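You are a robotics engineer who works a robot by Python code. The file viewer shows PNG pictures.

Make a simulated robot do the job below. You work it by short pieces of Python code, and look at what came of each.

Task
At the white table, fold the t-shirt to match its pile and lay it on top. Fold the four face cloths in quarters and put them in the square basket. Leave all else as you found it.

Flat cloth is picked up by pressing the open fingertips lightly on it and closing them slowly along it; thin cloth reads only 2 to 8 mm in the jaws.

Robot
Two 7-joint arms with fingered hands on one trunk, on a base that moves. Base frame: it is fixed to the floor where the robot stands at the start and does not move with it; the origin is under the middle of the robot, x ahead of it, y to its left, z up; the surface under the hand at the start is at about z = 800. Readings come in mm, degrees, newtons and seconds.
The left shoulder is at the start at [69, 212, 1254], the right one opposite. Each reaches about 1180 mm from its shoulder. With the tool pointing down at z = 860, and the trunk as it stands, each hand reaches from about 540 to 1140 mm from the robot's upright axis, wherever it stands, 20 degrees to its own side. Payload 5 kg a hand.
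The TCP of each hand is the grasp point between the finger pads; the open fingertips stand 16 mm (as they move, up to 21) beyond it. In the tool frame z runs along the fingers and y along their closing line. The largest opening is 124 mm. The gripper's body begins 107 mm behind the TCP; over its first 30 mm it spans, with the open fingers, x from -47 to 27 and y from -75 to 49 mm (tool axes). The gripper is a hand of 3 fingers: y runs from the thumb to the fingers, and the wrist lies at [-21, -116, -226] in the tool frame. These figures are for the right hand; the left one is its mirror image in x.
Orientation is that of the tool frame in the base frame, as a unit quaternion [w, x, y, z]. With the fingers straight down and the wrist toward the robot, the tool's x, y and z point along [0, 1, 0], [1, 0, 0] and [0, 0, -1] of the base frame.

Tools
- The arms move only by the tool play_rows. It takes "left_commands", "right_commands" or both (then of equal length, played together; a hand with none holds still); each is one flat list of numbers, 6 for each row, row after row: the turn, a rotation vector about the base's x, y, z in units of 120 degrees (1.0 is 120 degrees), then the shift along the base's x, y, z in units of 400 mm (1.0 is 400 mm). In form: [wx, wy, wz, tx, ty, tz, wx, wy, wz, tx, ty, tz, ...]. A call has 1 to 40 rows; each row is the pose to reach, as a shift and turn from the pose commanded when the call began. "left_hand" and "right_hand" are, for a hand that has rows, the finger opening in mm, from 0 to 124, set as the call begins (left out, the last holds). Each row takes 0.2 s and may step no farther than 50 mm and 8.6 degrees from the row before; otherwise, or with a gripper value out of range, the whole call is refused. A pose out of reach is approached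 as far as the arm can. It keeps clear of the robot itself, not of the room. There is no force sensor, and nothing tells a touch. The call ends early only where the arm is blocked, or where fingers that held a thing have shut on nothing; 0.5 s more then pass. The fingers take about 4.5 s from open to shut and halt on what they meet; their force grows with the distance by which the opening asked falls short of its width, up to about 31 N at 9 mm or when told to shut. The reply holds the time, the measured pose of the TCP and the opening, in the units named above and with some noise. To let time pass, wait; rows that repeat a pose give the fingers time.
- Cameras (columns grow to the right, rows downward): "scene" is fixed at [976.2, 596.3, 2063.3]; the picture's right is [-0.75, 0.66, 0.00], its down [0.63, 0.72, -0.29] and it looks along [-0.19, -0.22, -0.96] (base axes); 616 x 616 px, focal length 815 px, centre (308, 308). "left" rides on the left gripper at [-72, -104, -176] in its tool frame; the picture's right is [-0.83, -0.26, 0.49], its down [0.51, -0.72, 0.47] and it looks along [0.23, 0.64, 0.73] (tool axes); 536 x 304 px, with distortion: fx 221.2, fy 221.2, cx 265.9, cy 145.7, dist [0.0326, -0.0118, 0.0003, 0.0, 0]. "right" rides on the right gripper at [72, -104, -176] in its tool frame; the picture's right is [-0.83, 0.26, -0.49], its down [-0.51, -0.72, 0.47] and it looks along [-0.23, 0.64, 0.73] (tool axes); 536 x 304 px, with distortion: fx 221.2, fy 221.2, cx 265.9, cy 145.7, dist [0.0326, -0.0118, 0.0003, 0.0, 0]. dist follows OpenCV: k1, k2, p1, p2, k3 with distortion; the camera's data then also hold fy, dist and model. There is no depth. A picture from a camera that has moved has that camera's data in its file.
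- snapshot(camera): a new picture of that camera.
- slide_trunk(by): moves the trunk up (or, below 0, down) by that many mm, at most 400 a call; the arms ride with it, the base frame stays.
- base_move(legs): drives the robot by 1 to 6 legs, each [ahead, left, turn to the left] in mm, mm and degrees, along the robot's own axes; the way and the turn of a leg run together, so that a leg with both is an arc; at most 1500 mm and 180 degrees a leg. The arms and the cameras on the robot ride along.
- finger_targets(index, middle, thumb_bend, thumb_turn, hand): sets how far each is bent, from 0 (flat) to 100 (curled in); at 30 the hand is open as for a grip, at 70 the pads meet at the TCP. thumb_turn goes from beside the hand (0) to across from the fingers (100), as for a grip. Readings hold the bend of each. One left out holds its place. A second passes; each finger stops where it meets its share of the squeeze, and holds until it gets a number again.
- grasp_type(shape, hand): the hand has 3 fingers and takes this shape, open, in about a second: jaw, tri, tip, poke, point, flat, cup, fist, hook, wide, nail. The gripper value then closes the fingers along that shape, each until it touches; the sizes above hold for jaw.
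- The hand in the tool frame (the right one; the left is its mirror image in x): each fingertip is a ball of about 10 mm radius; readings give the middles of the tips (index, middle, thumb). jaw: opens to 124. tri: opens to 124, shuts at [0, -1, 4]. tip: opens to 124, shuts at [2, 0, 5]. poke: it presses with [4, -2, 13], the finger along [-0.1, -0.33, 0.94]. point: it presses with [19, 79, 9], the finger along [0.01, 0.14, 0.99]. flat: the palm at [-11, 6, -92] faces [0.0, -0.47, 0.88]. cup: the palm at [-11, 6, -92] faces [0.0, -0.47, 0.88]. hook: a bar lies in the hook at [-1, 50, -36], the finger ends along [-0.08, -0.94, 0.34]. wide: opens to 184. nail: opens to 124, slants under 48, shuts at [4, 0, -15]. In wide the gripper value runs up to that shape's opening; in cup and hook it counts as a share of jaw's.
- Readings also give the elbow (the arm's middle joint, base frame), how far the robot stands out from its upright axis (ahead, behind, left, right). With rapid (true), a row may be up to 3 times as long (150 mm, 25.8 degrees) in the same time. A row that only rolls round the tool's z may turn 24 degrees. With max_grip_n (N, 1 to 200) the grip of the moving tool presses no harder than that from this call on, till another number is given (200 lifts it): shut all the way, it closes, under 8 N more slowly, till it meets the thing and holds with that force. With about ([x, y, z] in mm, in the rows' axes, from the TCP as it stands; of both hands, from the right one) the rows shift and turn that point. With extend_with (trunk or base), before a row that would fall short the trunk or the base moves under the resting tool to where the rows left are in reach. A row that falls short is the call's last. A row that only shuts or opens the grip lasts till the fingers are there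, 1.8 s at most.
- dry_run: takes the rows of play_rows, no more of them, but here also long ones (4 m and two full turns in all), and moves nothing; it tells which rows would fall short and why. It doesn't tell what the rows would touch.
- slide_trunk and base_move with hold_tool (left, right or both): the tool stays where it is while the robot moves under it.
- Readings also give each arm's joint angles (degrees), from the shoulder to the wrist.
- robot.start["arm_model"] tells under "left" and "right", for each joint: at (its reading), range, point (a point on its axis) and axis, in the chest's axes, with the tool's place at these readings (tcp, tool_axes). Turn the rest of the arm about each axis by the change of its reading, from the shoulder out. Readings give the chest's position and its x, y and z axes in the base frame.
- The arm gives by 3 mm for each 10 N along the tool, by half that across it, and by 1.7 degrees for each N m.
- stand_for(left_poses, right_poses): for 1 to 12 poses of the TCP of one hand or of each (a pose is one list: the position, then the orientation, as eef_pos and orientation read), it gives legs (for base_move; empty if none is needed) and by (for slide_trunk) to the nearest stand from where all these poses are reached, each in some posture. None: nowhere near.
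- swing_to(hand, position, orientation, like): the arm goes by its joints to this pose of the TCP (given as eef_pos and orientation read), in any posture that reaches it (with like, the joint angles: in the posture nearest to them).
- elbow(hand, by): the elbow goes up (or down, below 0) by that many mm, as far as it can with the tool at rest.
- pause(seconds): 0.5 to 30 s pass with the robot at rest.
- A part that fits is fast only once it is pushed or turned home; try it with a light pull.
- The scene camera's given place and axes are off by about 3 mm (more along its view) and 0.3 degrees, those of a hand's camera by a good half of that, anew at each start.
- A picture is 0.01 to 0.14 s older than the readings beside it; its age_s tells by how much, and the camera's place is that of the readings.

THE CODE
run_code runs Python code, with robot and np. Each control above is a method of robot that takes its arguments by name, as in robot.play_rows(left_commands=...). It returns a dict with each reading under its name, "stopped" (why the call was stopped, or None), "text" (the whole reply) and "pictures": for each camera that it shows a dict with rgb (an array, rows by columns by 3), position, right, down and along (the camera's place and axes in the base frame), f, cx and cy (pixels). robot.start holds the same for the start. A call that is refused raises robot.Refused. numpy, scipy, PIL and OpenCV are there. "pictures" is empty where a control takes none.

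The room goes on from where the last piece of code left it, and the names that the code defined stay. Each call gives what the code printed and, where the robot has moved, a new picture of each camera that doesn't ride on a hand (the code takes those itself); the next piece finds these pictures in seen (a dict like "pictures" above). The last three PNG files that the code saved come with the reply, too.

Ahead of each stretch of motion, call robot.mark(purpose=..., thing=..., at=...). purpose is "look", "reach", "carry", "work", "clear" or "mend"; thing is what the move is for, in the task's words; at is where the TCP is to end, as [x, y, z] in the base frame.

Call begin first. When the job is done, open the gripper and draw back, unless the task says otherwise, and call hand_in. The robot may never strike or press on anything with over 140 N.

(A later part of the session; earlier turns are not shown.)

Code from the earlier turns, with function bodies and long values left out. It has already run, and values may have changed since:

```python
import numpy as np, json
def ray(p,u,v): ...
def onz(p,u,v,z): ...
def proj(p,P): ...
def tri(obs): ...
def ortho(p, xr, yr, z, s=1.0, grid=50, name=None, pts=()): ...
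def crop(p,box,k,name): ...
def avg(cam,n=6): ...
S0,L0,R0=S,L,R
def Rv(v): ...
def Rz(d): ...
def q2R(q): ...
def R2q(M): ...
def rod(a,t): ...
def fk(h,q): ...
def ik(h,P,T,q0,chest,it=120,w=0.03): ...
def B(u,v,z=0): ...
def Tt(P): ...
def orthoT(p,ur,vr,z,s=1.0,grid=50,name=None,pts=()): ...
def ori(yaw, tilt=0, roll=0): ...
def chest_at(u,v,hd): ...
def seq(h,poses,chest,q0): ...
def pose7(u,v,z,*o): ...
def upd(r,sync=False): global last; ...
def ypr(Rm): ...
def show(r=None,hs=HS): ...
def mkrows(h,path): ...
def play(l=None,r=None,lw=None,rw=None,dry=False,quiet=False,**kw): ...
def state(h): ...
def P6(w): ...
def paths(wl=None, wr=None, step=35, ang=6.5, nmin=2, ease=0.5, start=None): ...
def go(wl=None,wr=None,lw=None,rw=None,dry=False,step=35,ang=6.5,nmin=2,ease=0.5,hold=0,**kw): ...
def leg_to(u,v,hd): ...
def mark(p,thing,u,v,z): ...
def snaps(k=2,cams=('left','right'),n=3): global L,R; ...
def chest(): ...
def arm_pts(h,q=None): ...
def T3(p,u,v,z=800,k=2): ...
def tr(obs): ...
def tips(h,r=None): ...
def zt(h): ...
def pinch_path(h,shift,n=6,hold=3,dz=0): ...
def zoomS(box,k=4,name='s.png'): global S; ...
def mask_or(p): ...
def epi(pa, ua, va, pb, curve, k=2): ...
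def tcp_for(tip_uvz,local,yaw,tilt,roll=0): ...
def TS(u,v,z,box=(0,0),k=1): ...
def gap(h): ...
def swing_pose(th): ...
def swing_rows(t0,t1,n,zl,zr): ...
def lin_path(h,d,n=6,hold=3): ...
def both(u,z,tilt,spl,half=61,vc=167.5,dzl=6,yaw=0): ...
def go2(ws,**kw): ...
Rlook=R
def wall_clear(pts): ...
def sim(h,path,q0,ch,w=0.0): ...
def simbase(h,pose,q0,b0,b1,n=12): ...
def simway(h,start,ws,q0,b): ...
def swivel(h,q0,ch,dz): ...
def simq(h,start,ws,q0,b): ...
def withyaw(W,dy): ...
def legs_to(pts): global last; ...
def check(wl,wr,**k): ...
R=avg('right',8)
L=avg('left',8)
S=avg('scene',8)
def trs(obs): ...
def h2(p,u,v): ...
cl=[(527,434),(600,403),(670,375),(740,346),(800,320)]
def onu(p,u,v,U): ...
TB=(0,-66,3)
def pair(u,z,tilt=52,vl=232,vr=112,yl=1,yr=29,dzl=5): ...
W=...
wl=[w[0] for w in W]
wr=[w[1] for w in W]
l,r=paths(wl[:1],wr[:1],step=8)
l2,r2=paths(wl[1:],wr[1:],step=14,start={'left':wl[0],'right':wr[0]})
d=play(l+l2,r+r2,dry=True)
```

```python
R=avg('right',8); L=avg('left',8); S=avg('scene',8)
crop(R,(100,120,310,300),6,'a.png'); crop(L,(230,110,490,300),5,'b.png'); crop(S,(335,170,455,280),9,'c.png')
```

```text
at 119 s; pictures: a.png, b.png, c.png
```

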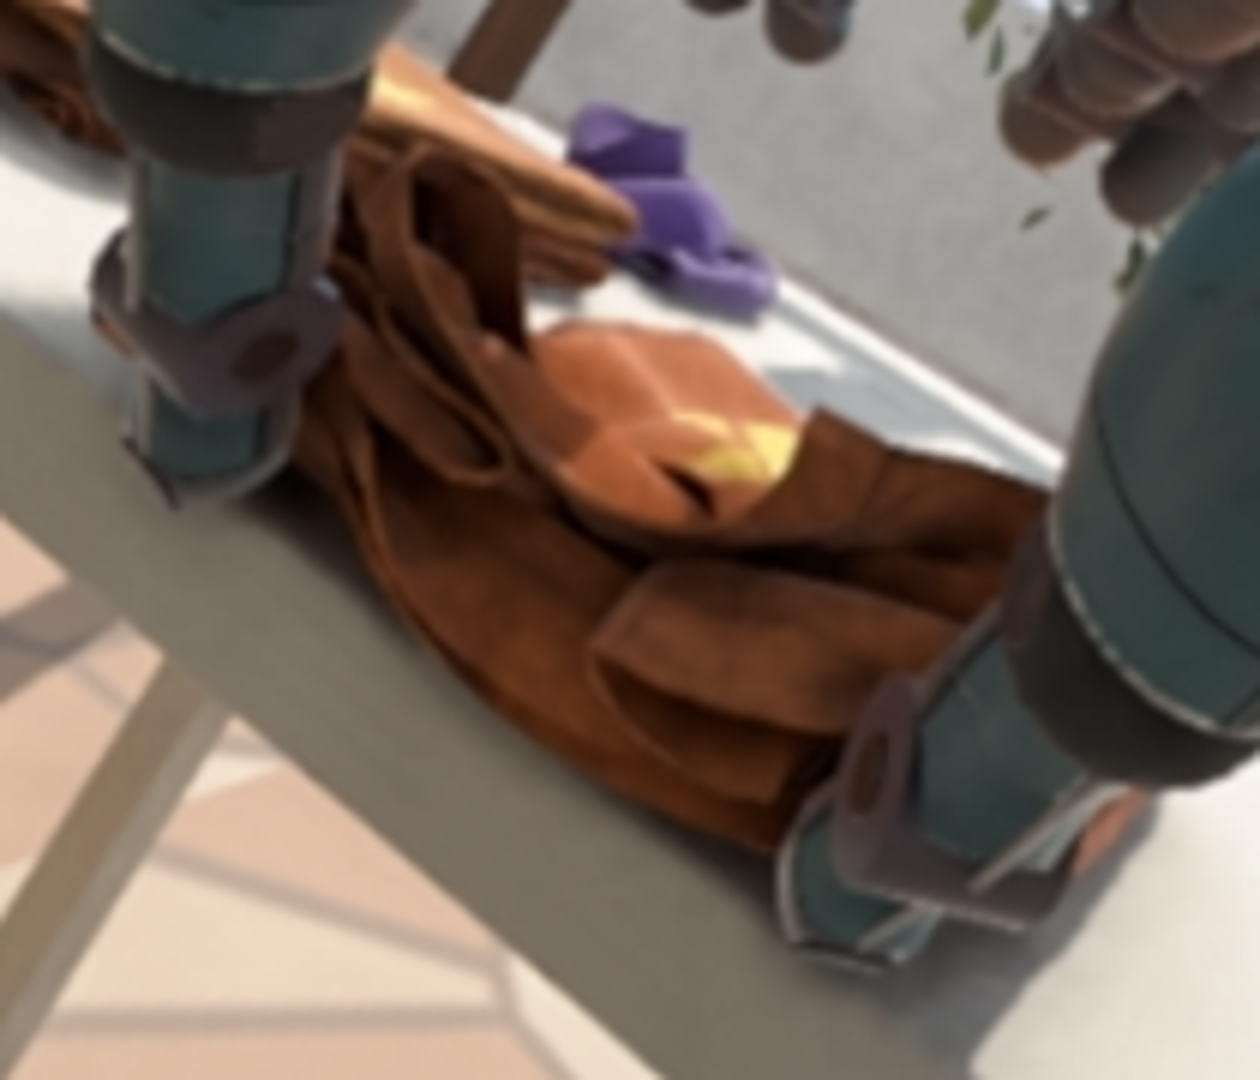

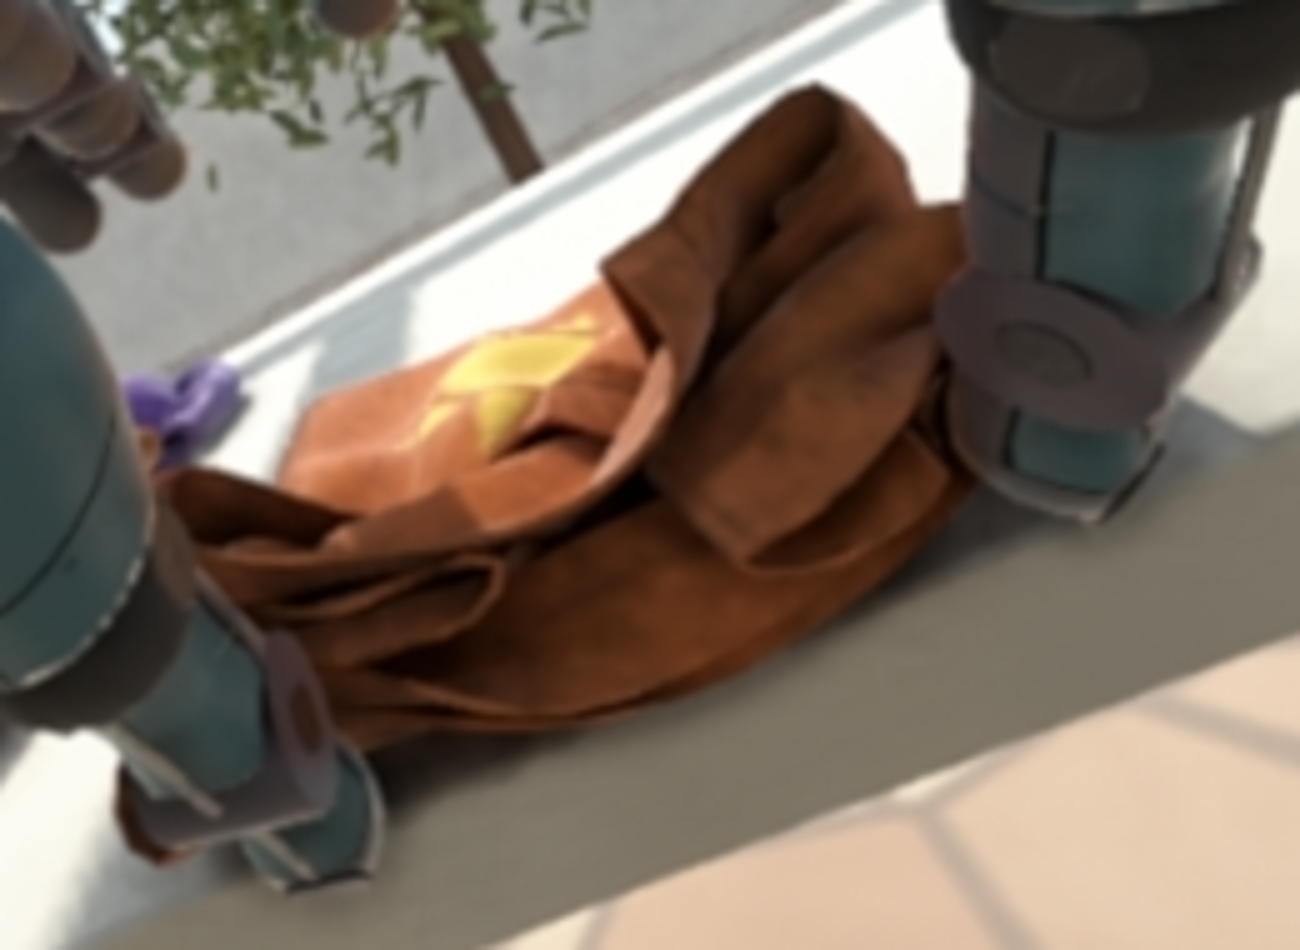

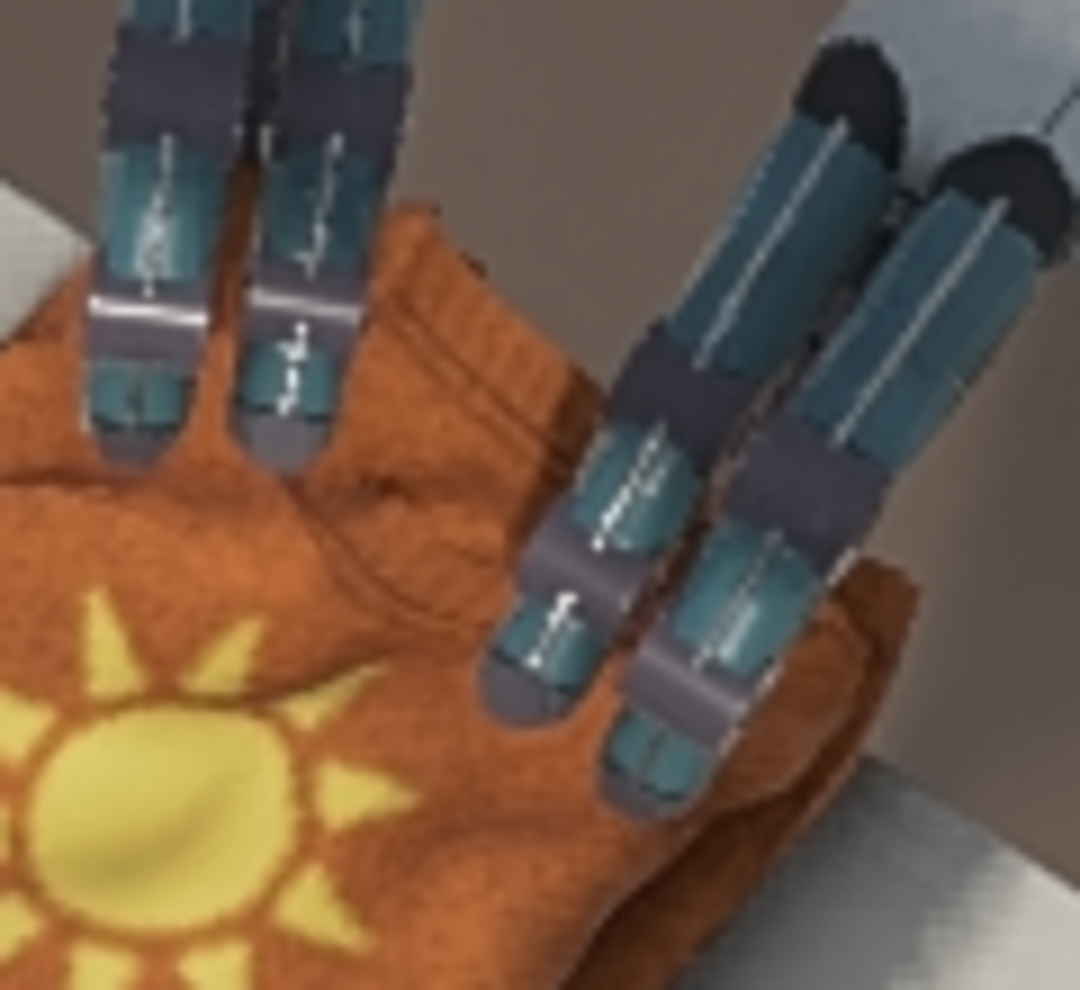

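```python
sl,sr=state('left'),state('right')
dl=np.array([594,232,838])-sl[:3]; dr=np.array([594,118,833])-sr[:3]
mark('reach','t-shirt',594,232,838)
x=play(lin_path('left',dl,16,3),lin_path('right',dr,16,3),lw=0,rw=0)
print(gap('left'),gap('right'))
snaps(); zoomS((270,150,470,340),5)
```

```text
t 123.9 stopped None robot [ -51. -203.] 17.4 chest z 1263.4
  left [589.2 229.8 838.7] [ 1.  51.4  0.1] err [-4.8 -2.2  0.7] w 4.1 bend [72.0, 72.0, 60.0, 100.0] 
     tips [[-8.5, 0.0, 3.8], [15.0, 0.6, 4.5], [0.4, -27.9, 3.7]] q [ 63.  62. -74. 111. -57. -40. 119.]
  right [594.5 116.7 832.7] [29.2 52.2 -0.1] err [ 0.5 -1.3 -0.3] w 0.0 bend [69.0, 70.0, 67.0, 100.0] 
     tips [[9.3, 4.6, 6.0], [-16.3, 6.1, 5.0], [0.4, -19.3, 4.8]] q [ 48.  20. -61. 107. -52. -53.  78.]
[29.3 32. ] [25.5 30.4]
at 125 s; pictures: scene, left.png, right.png, s.png
```

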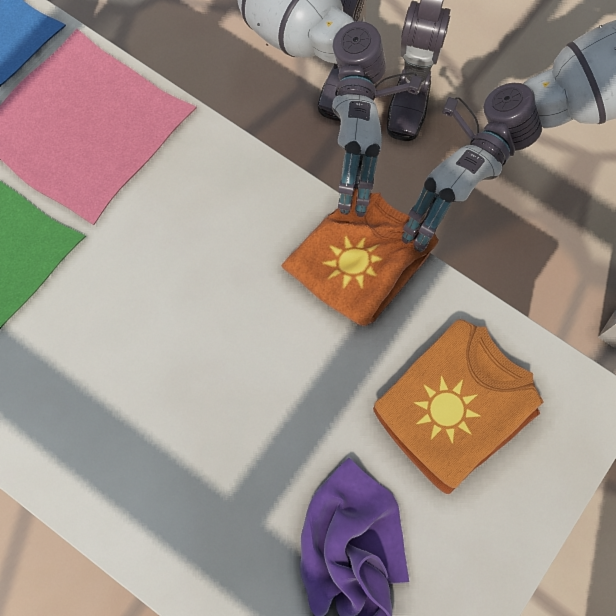

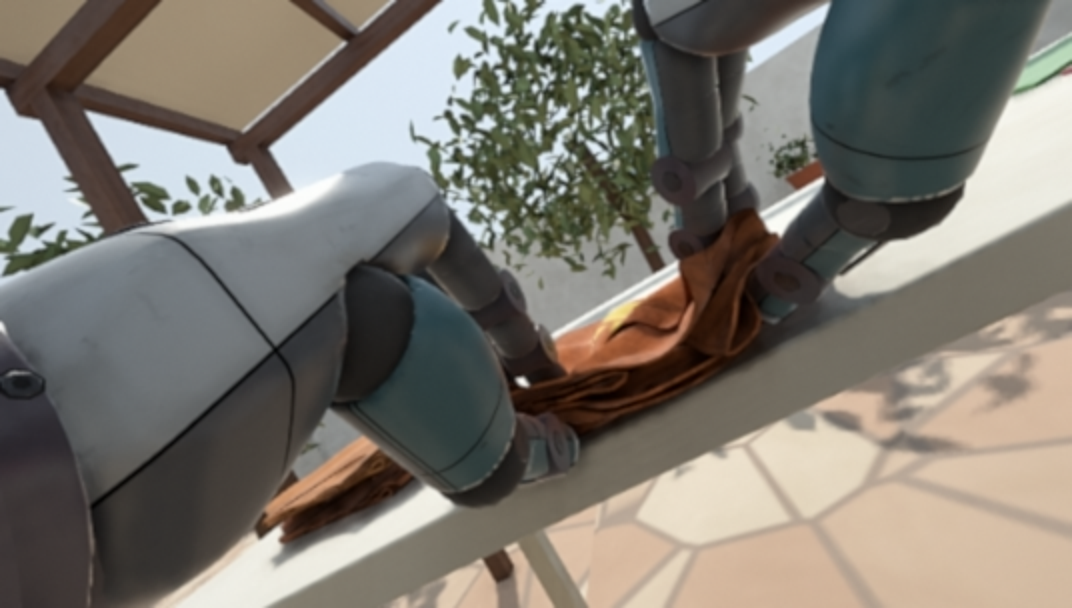

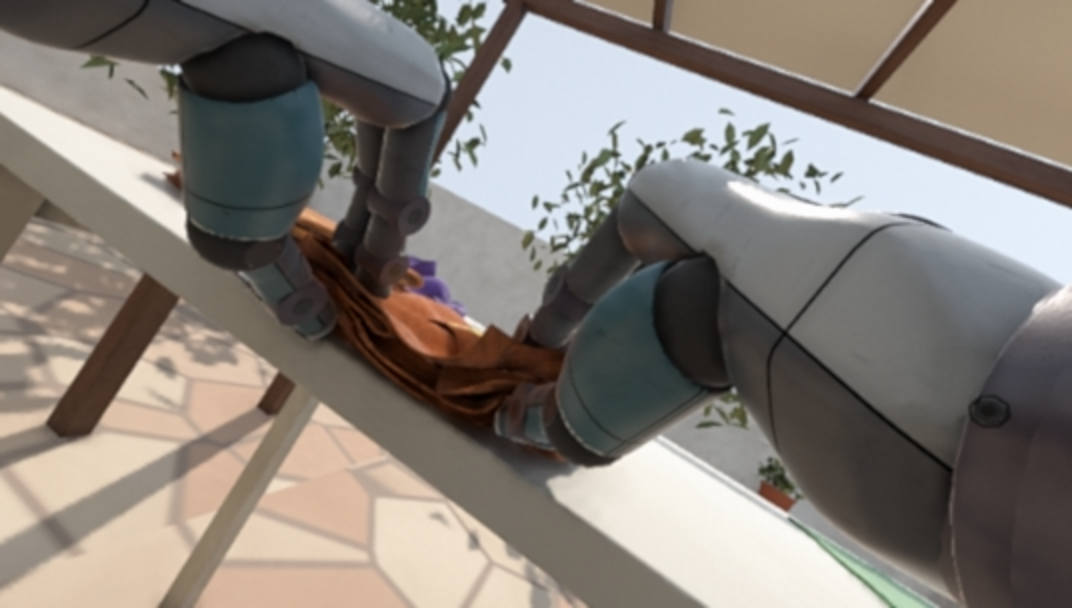

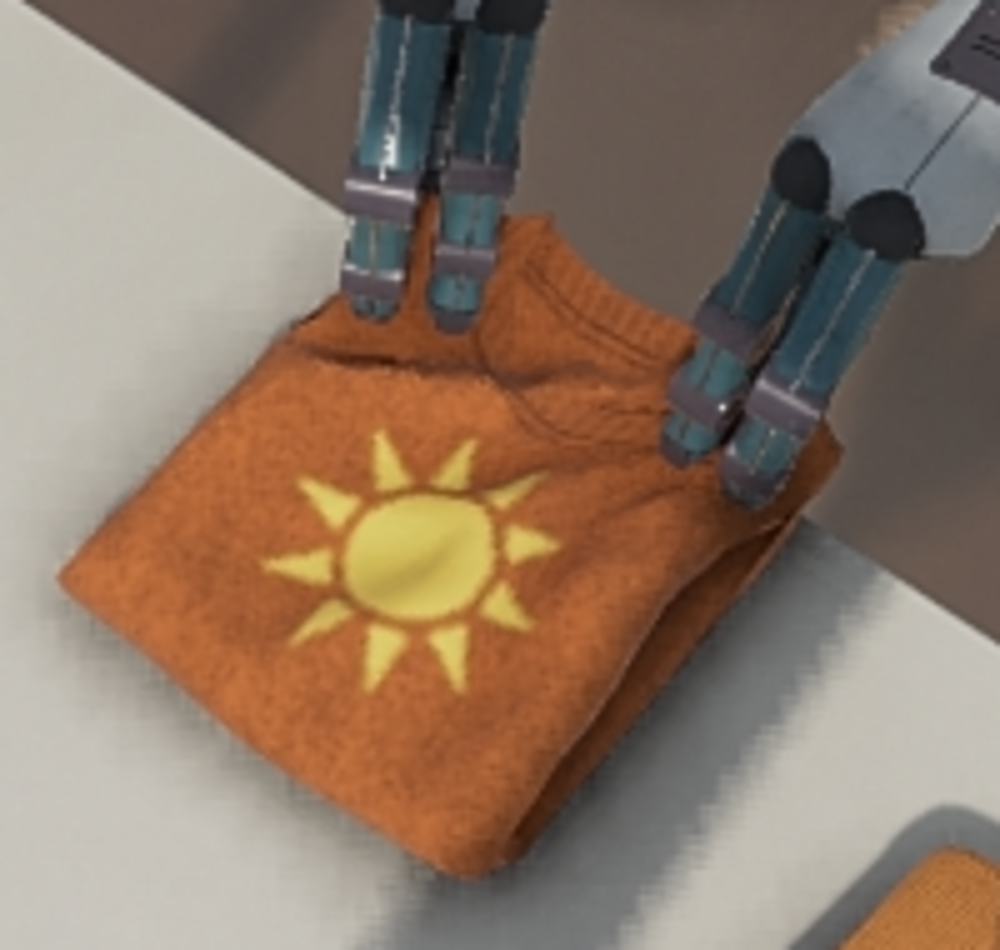

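```python
mark('carry','t-shirt',698,495,868)
x=play(lin_path('left',[-3,0,22],4,3),lin_path('right',[-1,0,22],4,3))
print(gap('left'),gap('right'))
snaps(); zoomS((270,150,470,340),5)
```

```text
t 128.1 stopped None robot [ -51. -203.] 17.4 chest z 1263.5
  left [590.9 230.8 860.2] [ 0.9 52.2  0.2] err [-0.1 -1.2  0.2] w 0.0 bend [71.0, 72.0, 62.0, 100.0] 
     tips [[-4.7, 0.0, 3.7], [15.0, 0.6, 4.5], [1.2, -22.7, 4.6]] q [ 64.  62. -73. 113. -55. -39. 118.]
  right [592.8 117.4 855.5] [29.  52.1  0. ] err [-0.2 -0.6  0.5] w 0.0 bend [69.0, 71.0, 67.0, 100.0] 
     tips [[9.7, 4.8, 6.3], [-15.4, 5.8, 5.0], [0.4, -19.3, 4.8]] q [ 50.  21. -61. 110. -49. -55.  75.]
[23.5 27.1] [25.9 29.7]
at 130 s; pictures: scene, left.png, right.png, s.png
```

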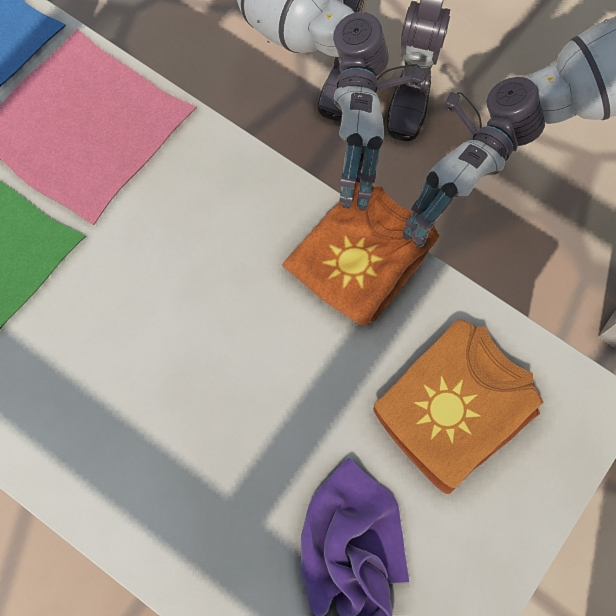

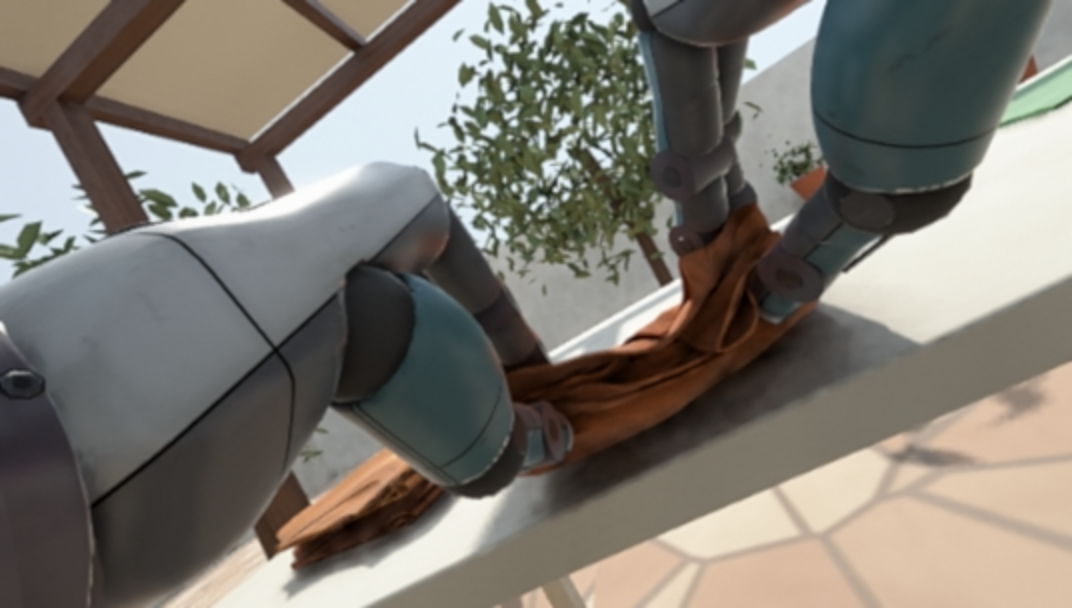

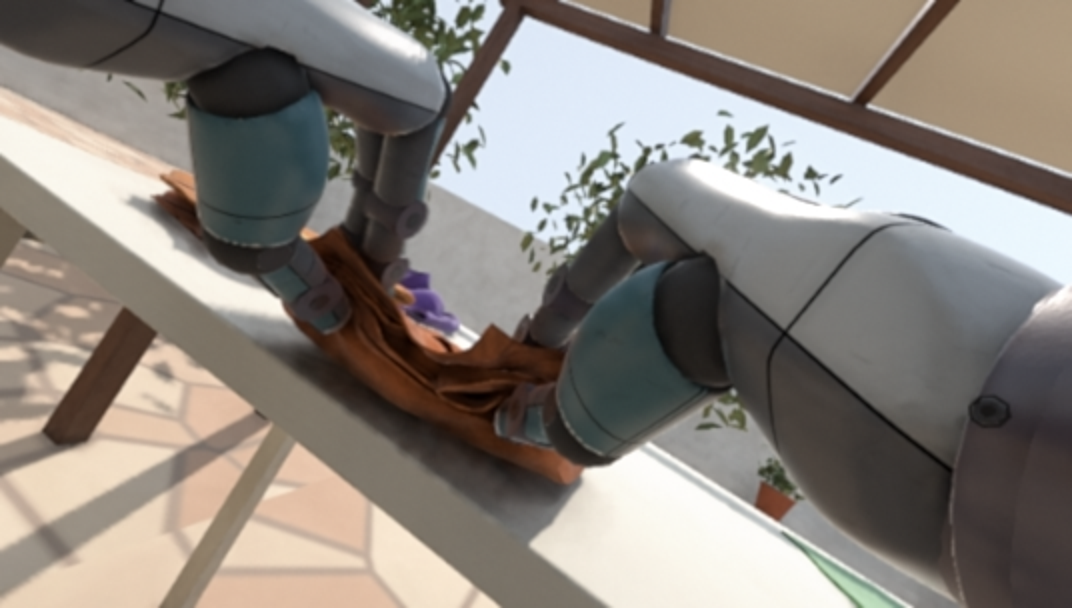

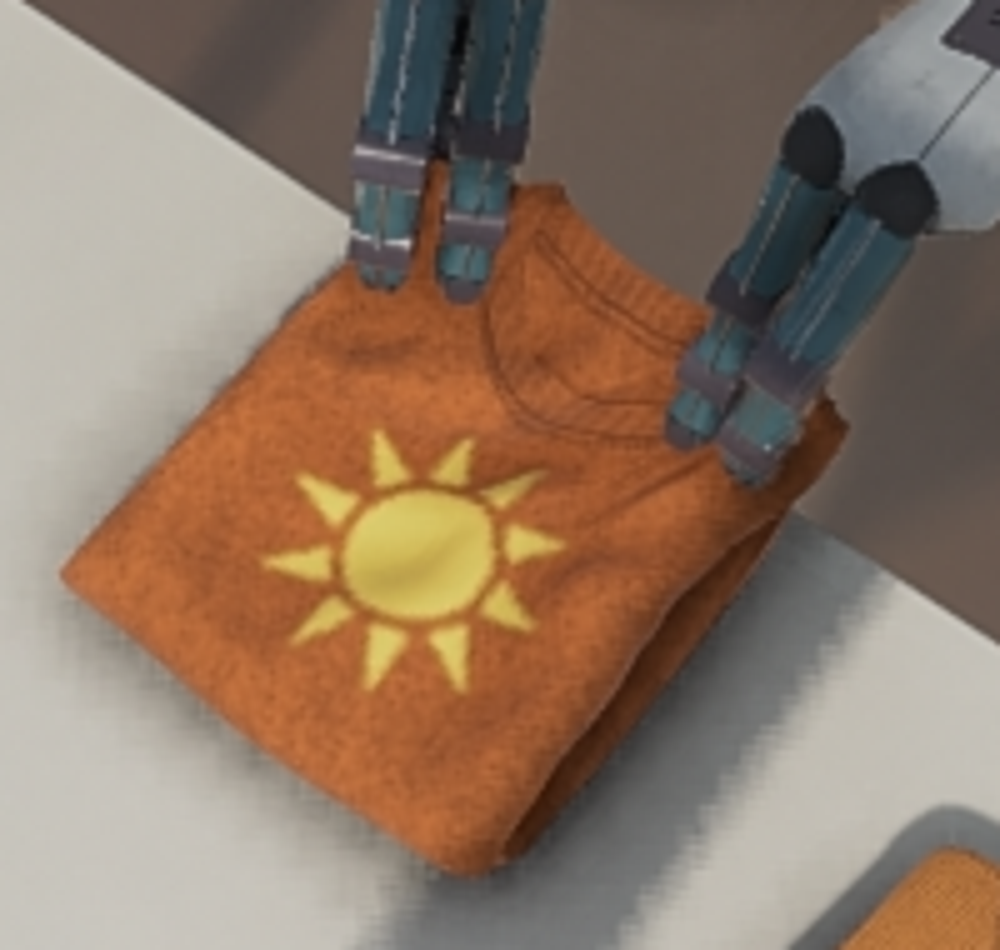

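```python
bx=(270,150)
sun=TS(420,555,828,bx,5); c1=TS(62,577,816,bx,5); c2=TS(490,878,816,bx,5); cl_=TS(845,425,845,bx,5); cr_=TS(345,265,835,bx,5); cb=TS(530,850,806,bx,5)
print(sun,c1,c2,cl_,cr_,cb)
orthoT(S,(480,920),(40,580),822,s=2.2,name='a.png')
```

```text
[674.3 165.1 828. ] [744.9  73.5 816. ] [746.4 243.7 816. ] [563.5 252.7 845. ] [608.5  88.4 835. ] [728.5 247.8 806. ]
at 130 s; pictures: a.png
```

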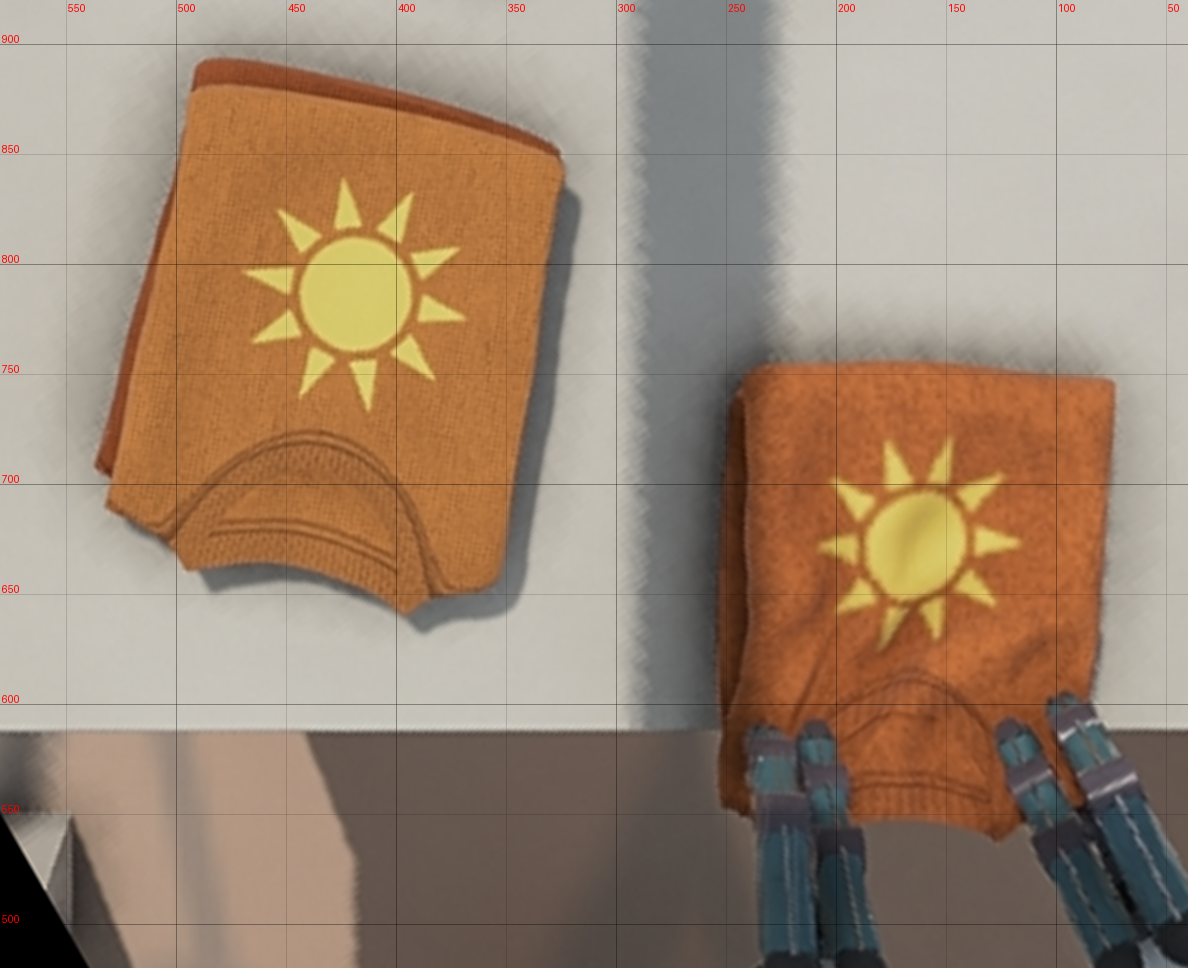

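```python
def hands(mu,mv,z,dyaw,tilt):
    d=Rz(dyaw)@np.array([-2,113.4,0])/2
    return (mu+d[0],mv+d[1],z+5,1+dyaw,tilt),(mu-d[0],mv-d[1],z,29+dyaw,tilt)
W=[hands(618,173,910,0,49),hands(675,172,965,0,44),hands(725,200,1022,-1,40),hands(790,330,1040,-5,38),hands(830,419,1025,-7.3,38)]
wl=[w[0] for w in W]; wr=[w[1] for w in W]
check(wl,wr,step=24)
d=go(wl,wr,dry=True,step=24)
if 'every row is in reach' in d['text']:
    x=go(wl,wr,step=24)
    print(gap('left'),gap('right'),'wall',wall_clear(arm_pts('left')))
    snaps(); zoomS((330,280,580,530),4)
```

```text
left 20 err 0.0 wall 110 j4 116.0 q [ 121.   46. -118.   60.   31.   13.   71.] elb [ 196.  435. 1270.]
right 20 err 0.0 wall 530 j4 113.0 q [ 88. -11. -55.  56. -17. -55.  62.] elb [ 446. -144. 1057.]
cams 68
every row is in reach
left fingertips at the last pose, as now bent (base frame): [[718.0, 636.0, 1028.0], [715.0, 656.0, 1027.0], [698.0, 642.0, 1014.0]]
right fingertips at the last pose, as now bent (base frame): [[727.0, 543.0, 1023.0], [741.0, 523.0, 1025.0], [715.0, 524.0, 1009.0]]
t 136.1 stopped None robot [ -51. -203.] 17.4 chest z 1263.8
  left [ 836.7  474.3 1030. ] [-5.9 38.  -0.1] err [ 0.5 -1.   0. ] w 0.0 bend [71.0, 72.0, 62.0, 100.0] 
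     tips [[-8.9, -0.1, 3.9], [10.7, -0.4, 3.9], [-0.6, -21.5, 2.8]] q [ 121.   46. -118.   60.   32.   13.   71.]
  right [ 823.9  361.5 1025.7] [22.  37.8 -0.3] err [ 0.1 -1.1  0.7] w 0.0 bend [69.0, 71.0, 68.0, 100.0] 
     tips [[9.7, 4.8, 6.3], [-15.4, 5.8, 5.0], [0.4, -19.3, 4.8]] q [ 95.  -7. -70.  57.  -7. -57.  72.]
[23. 24.] [25.9 29.7] wall 147.28259987088404
at 137 s; pictures: scene, left.png, right.png, s.png
```

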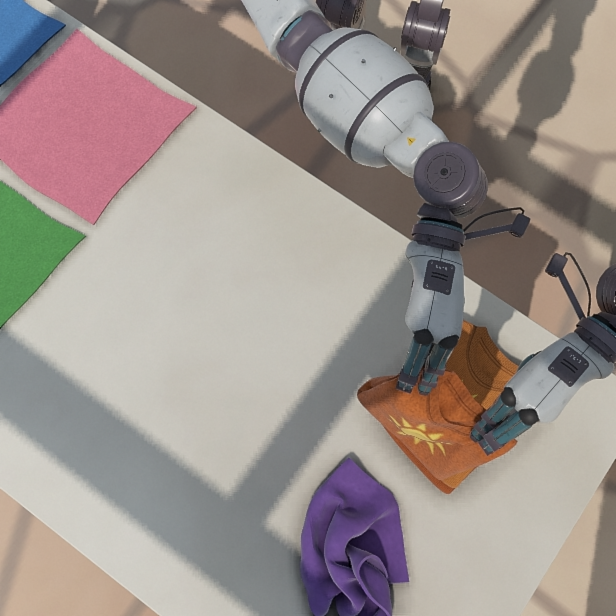

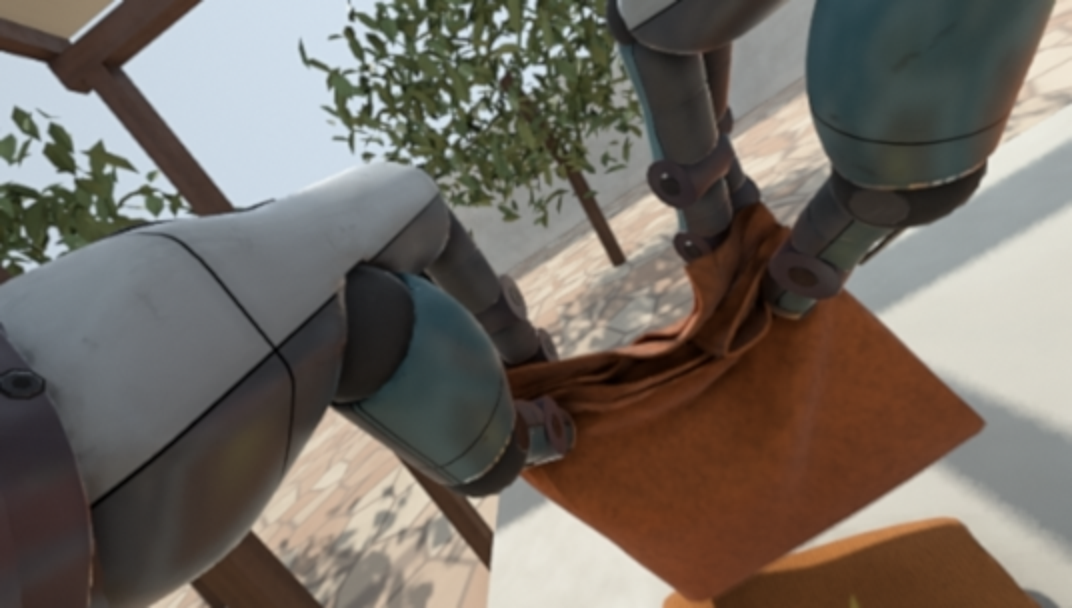

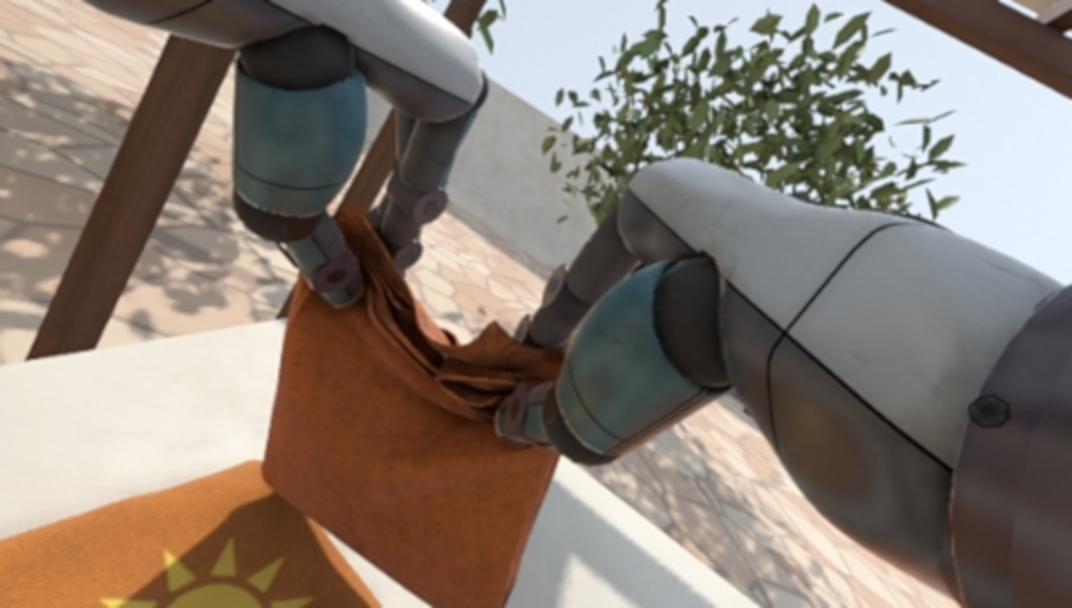

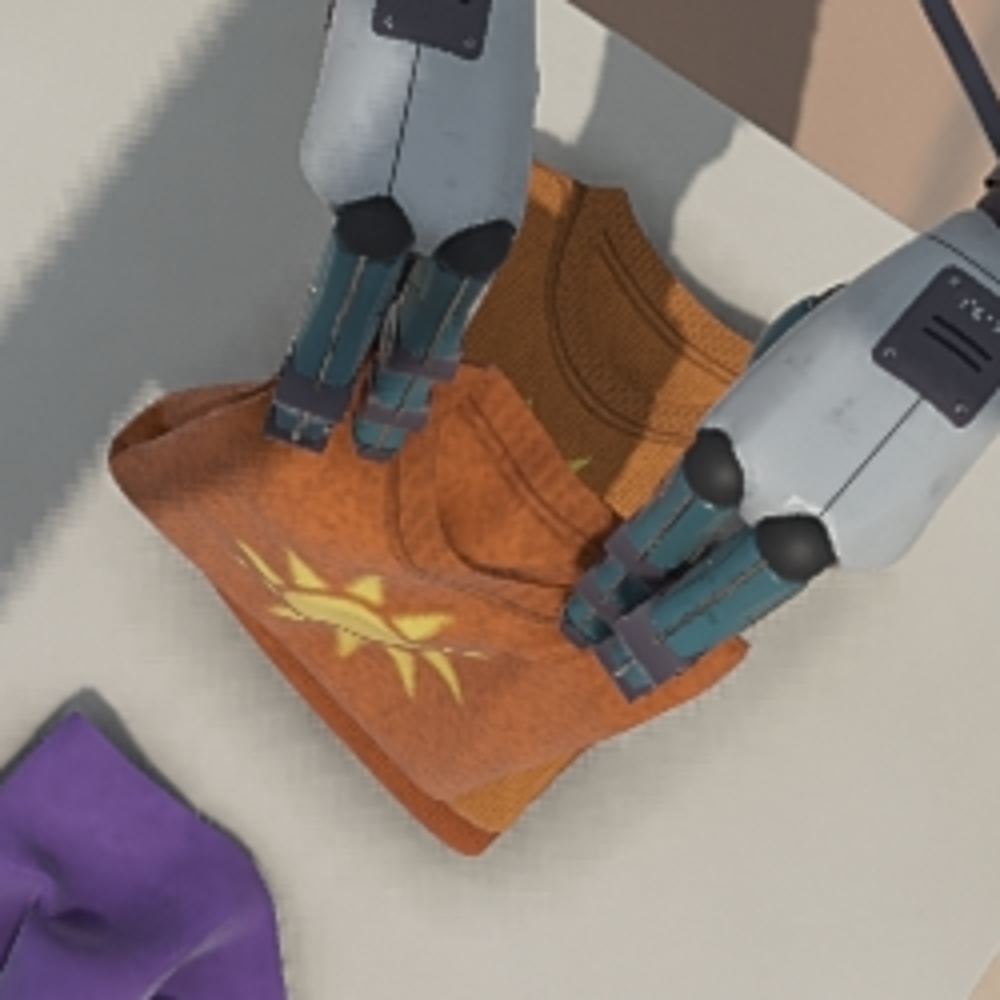

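```python
print(trs([h2(L,985,425),(S,357.7,392.5)]))
print(trs([h2(L,697,601),h2(R,263,478),(S,439.5,478.5)]), tr([(L,697,601),(R,263,478)]))
print('pile far corners',trs([h2(L,955,520),(S0,376,405)]),trs([h2(R,255,461),(S0,454,487)]))
```

```text
(array([854.9, 294.5, 877.6]), [2.7, 2.7])
(array([879.1, 474.4, 829.1]), [2.2, 6.0, 8.1]) (array([865.8, 474. , 843. ]), [1.2, 1.2])
pile far corners (array([848.2, 328.4, 839. ]), [0.4, 0.4]) (array([879.4, 491.6, 833.7]), [1.3, 1.3])
at 137 s; pictures: none, as the robot has not moved
```

```python
W=[hands(834,428,1038,-7.3,38),hands(840,440,1036,-7.3,38)]
x=go([w[0] for w in W],[w[1] for w in W],step=8,hold=1)
snaps(); zoomS((330,280,580,530),4)
```

```text
t 138.6 stopped None robot [ -51. -203.] 17.4 chest z 1263.5
  left [ 846.6  495.2 1040.8] [-6.3 38.  -0.1] err [ 0.3 -1.2 -0.2] w 0.0 bend [71.0, 72.0, 62.0, 100.0] 
     tips [[-8.9, -0.1, 3.9], [10.7, -0.4, 3.9], [-0.6, -21.5, 2.8]] q [ 122.   43. -122.   54.   31.   18.   75.]
  right [ 833.8  382.7 1035.6] [22.  37.8 -0.3] err [ 0.  -0.9 -0.4] w 0.0 bend [69.0, 71.0, 68.0, 100.0] 
     tips [[9.7, 4.8, 6.3], [-15.4, 5.8, 5.0], [0.4, -19.3, 4.8]] q [101.  -9. -77.  50.  -1. -55.  77.]
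at 139 s; pictures: scene, left.png, right.png, s.png
```

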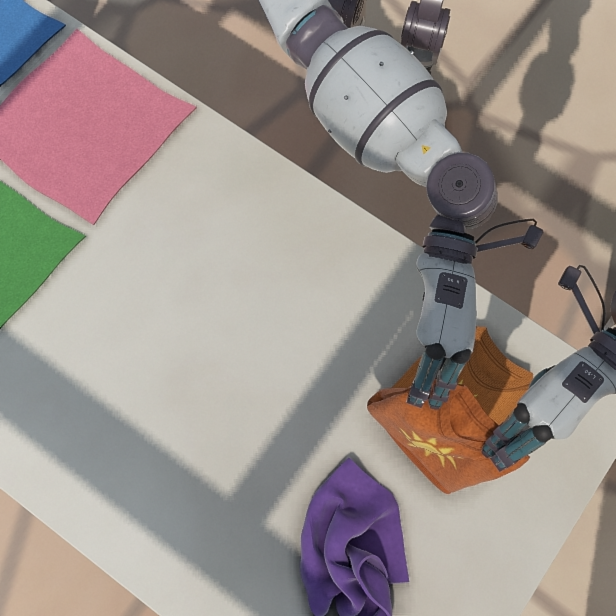

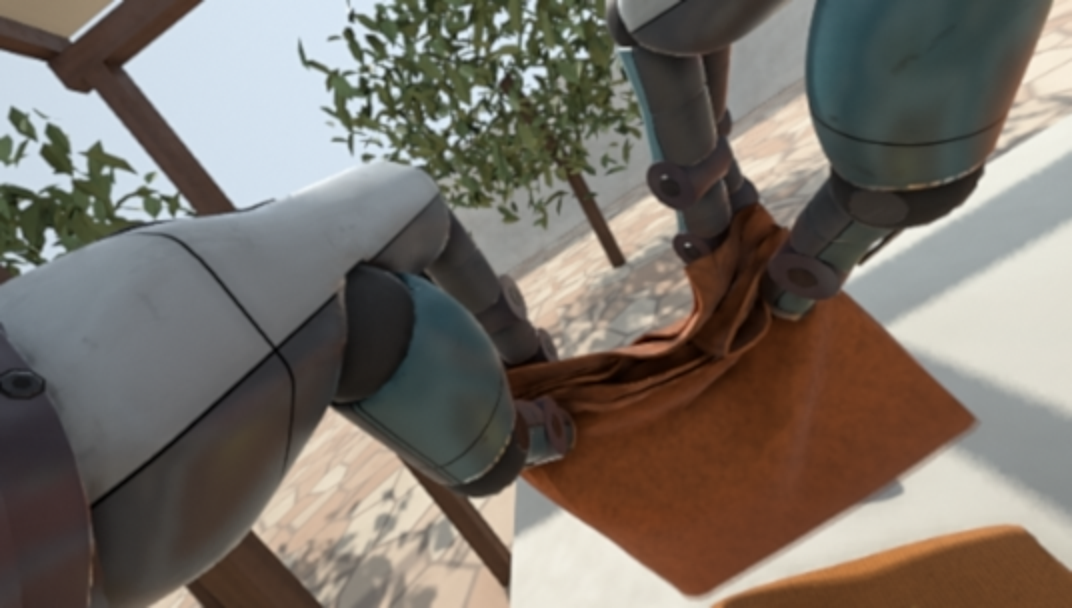

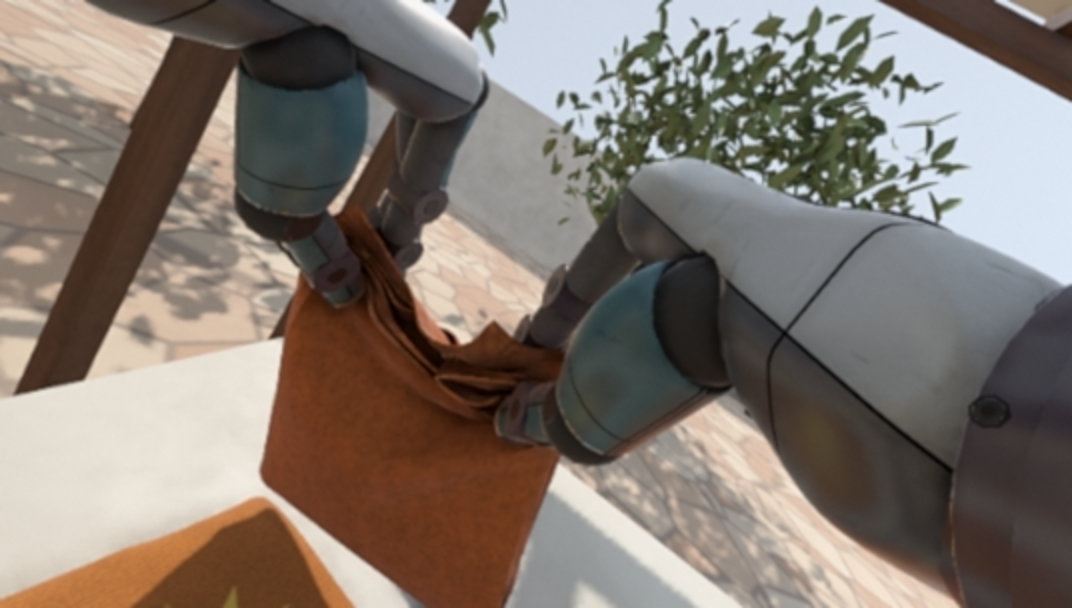

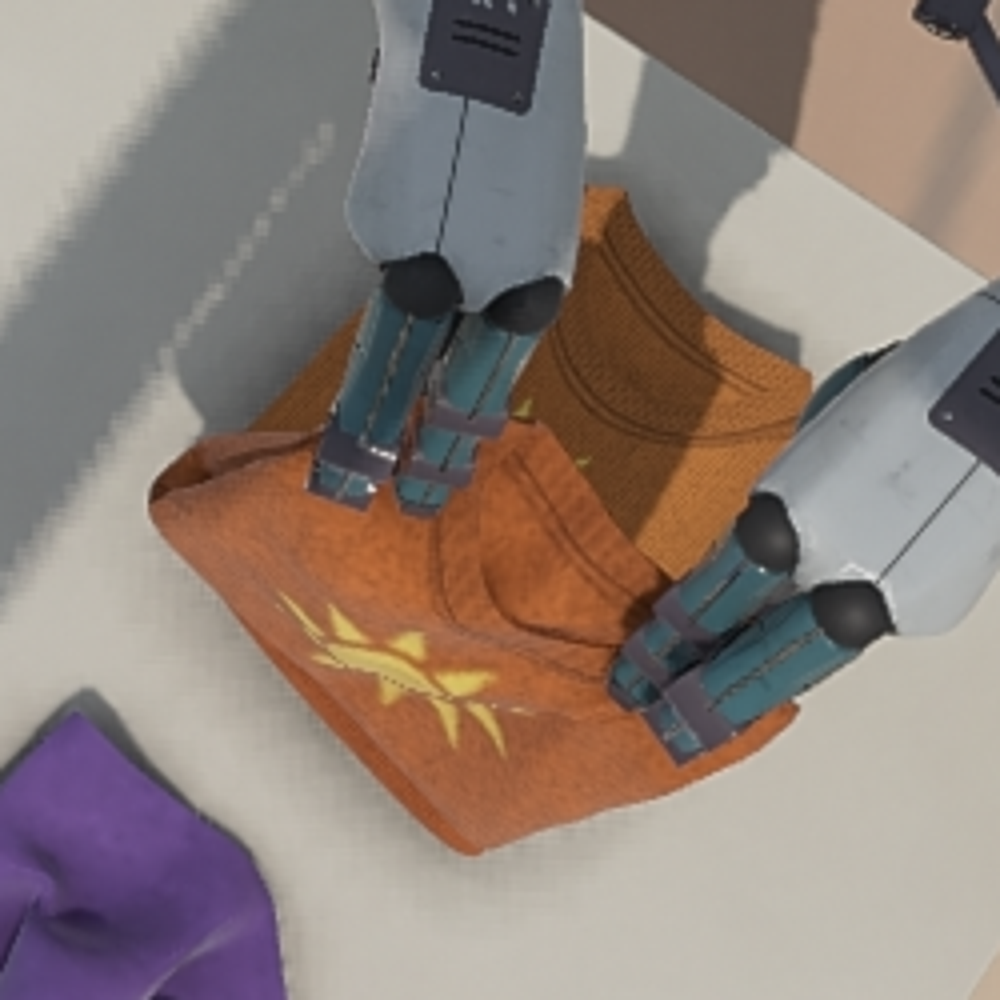

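```python
W=[hands(832,438,1008,-7.3,39),hands(796,436,968,-7.3,43),hands(752,438,922,-7.3,47),hands(718,440,886,-7.3,50)]
wl=[w[0] for w in W]; wr=[w[1] for w in W]
check(wl,wr,step=16)
d=go(wl,wr,dry=True,step=16)
if 'every row is in reach' in d['text']:
    x=go(wl,wr,step=16)
    print(gap('left'),gap('right'),'wall',wall_clear(arm_pts('left')))
    snaps(); S=avg('scene',3); orthoT(S,(600,920),(280,600),845,s=3,name='s.png')
```

```text
left 13 err 0.0 wall 120 j4 68.0 q [ 85.  57. -80.  68.  44.  22.  34.] elb [  77.  463. 1111.]
right 13 err 0.0 wall 435 j4 60.0 q [ 87.  -8. -88.  60. -29. -66.  99.] elb [ 440. -159. 1029.]
cams 68
every row is in reach
left fingertips at the last pose, as now bent (base frame): [[604.0, 632.0, 889.0], [602.0, 652.0, 889.0], [588.0, 638.0, 872.0]]
right fingertips at the last pose, as now bent (base frame): [[613.0, 540.0, 886.0], [627.0, 519.0, 887.0], [605.0, 523.0, 868.0]]
t 142.0 stopped None robot [ -51. -203.] 17.4 chest z 1262.6
  left [723.9 495.4 891.2] [-6.3 49.8  0.2] err [-0.3 -1.   0.2] w 0.0 bend [71.0, 72.0, 62.0, 100.0] 
     tips [[-9.6, 0.7, 4.3], [10.7, -0.4, 3.9], [-0.6, -21.5, 2.8]] q [ 84.  57. -78.  68.  43.  21.  34.]
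  right [711.  383.1 886.2] [22.1 49.9 -0.4] err [-0.8 -0.5  0.2] w 0.0 bend [69.0, 71.0, 68.0, 100.0] 
     tips [[9.7, 4.8, 6.3], [-15.4, 5.8, 5.0], [0.1, -18.6, 4.4]] q [ 88.  -8. -90.  60. -27. -66.  99.]
[24. 24.] [25.4 28.9] wall 120.24233841803851
at 142 s; pictures: scene, left.png, right.png, s.png
```

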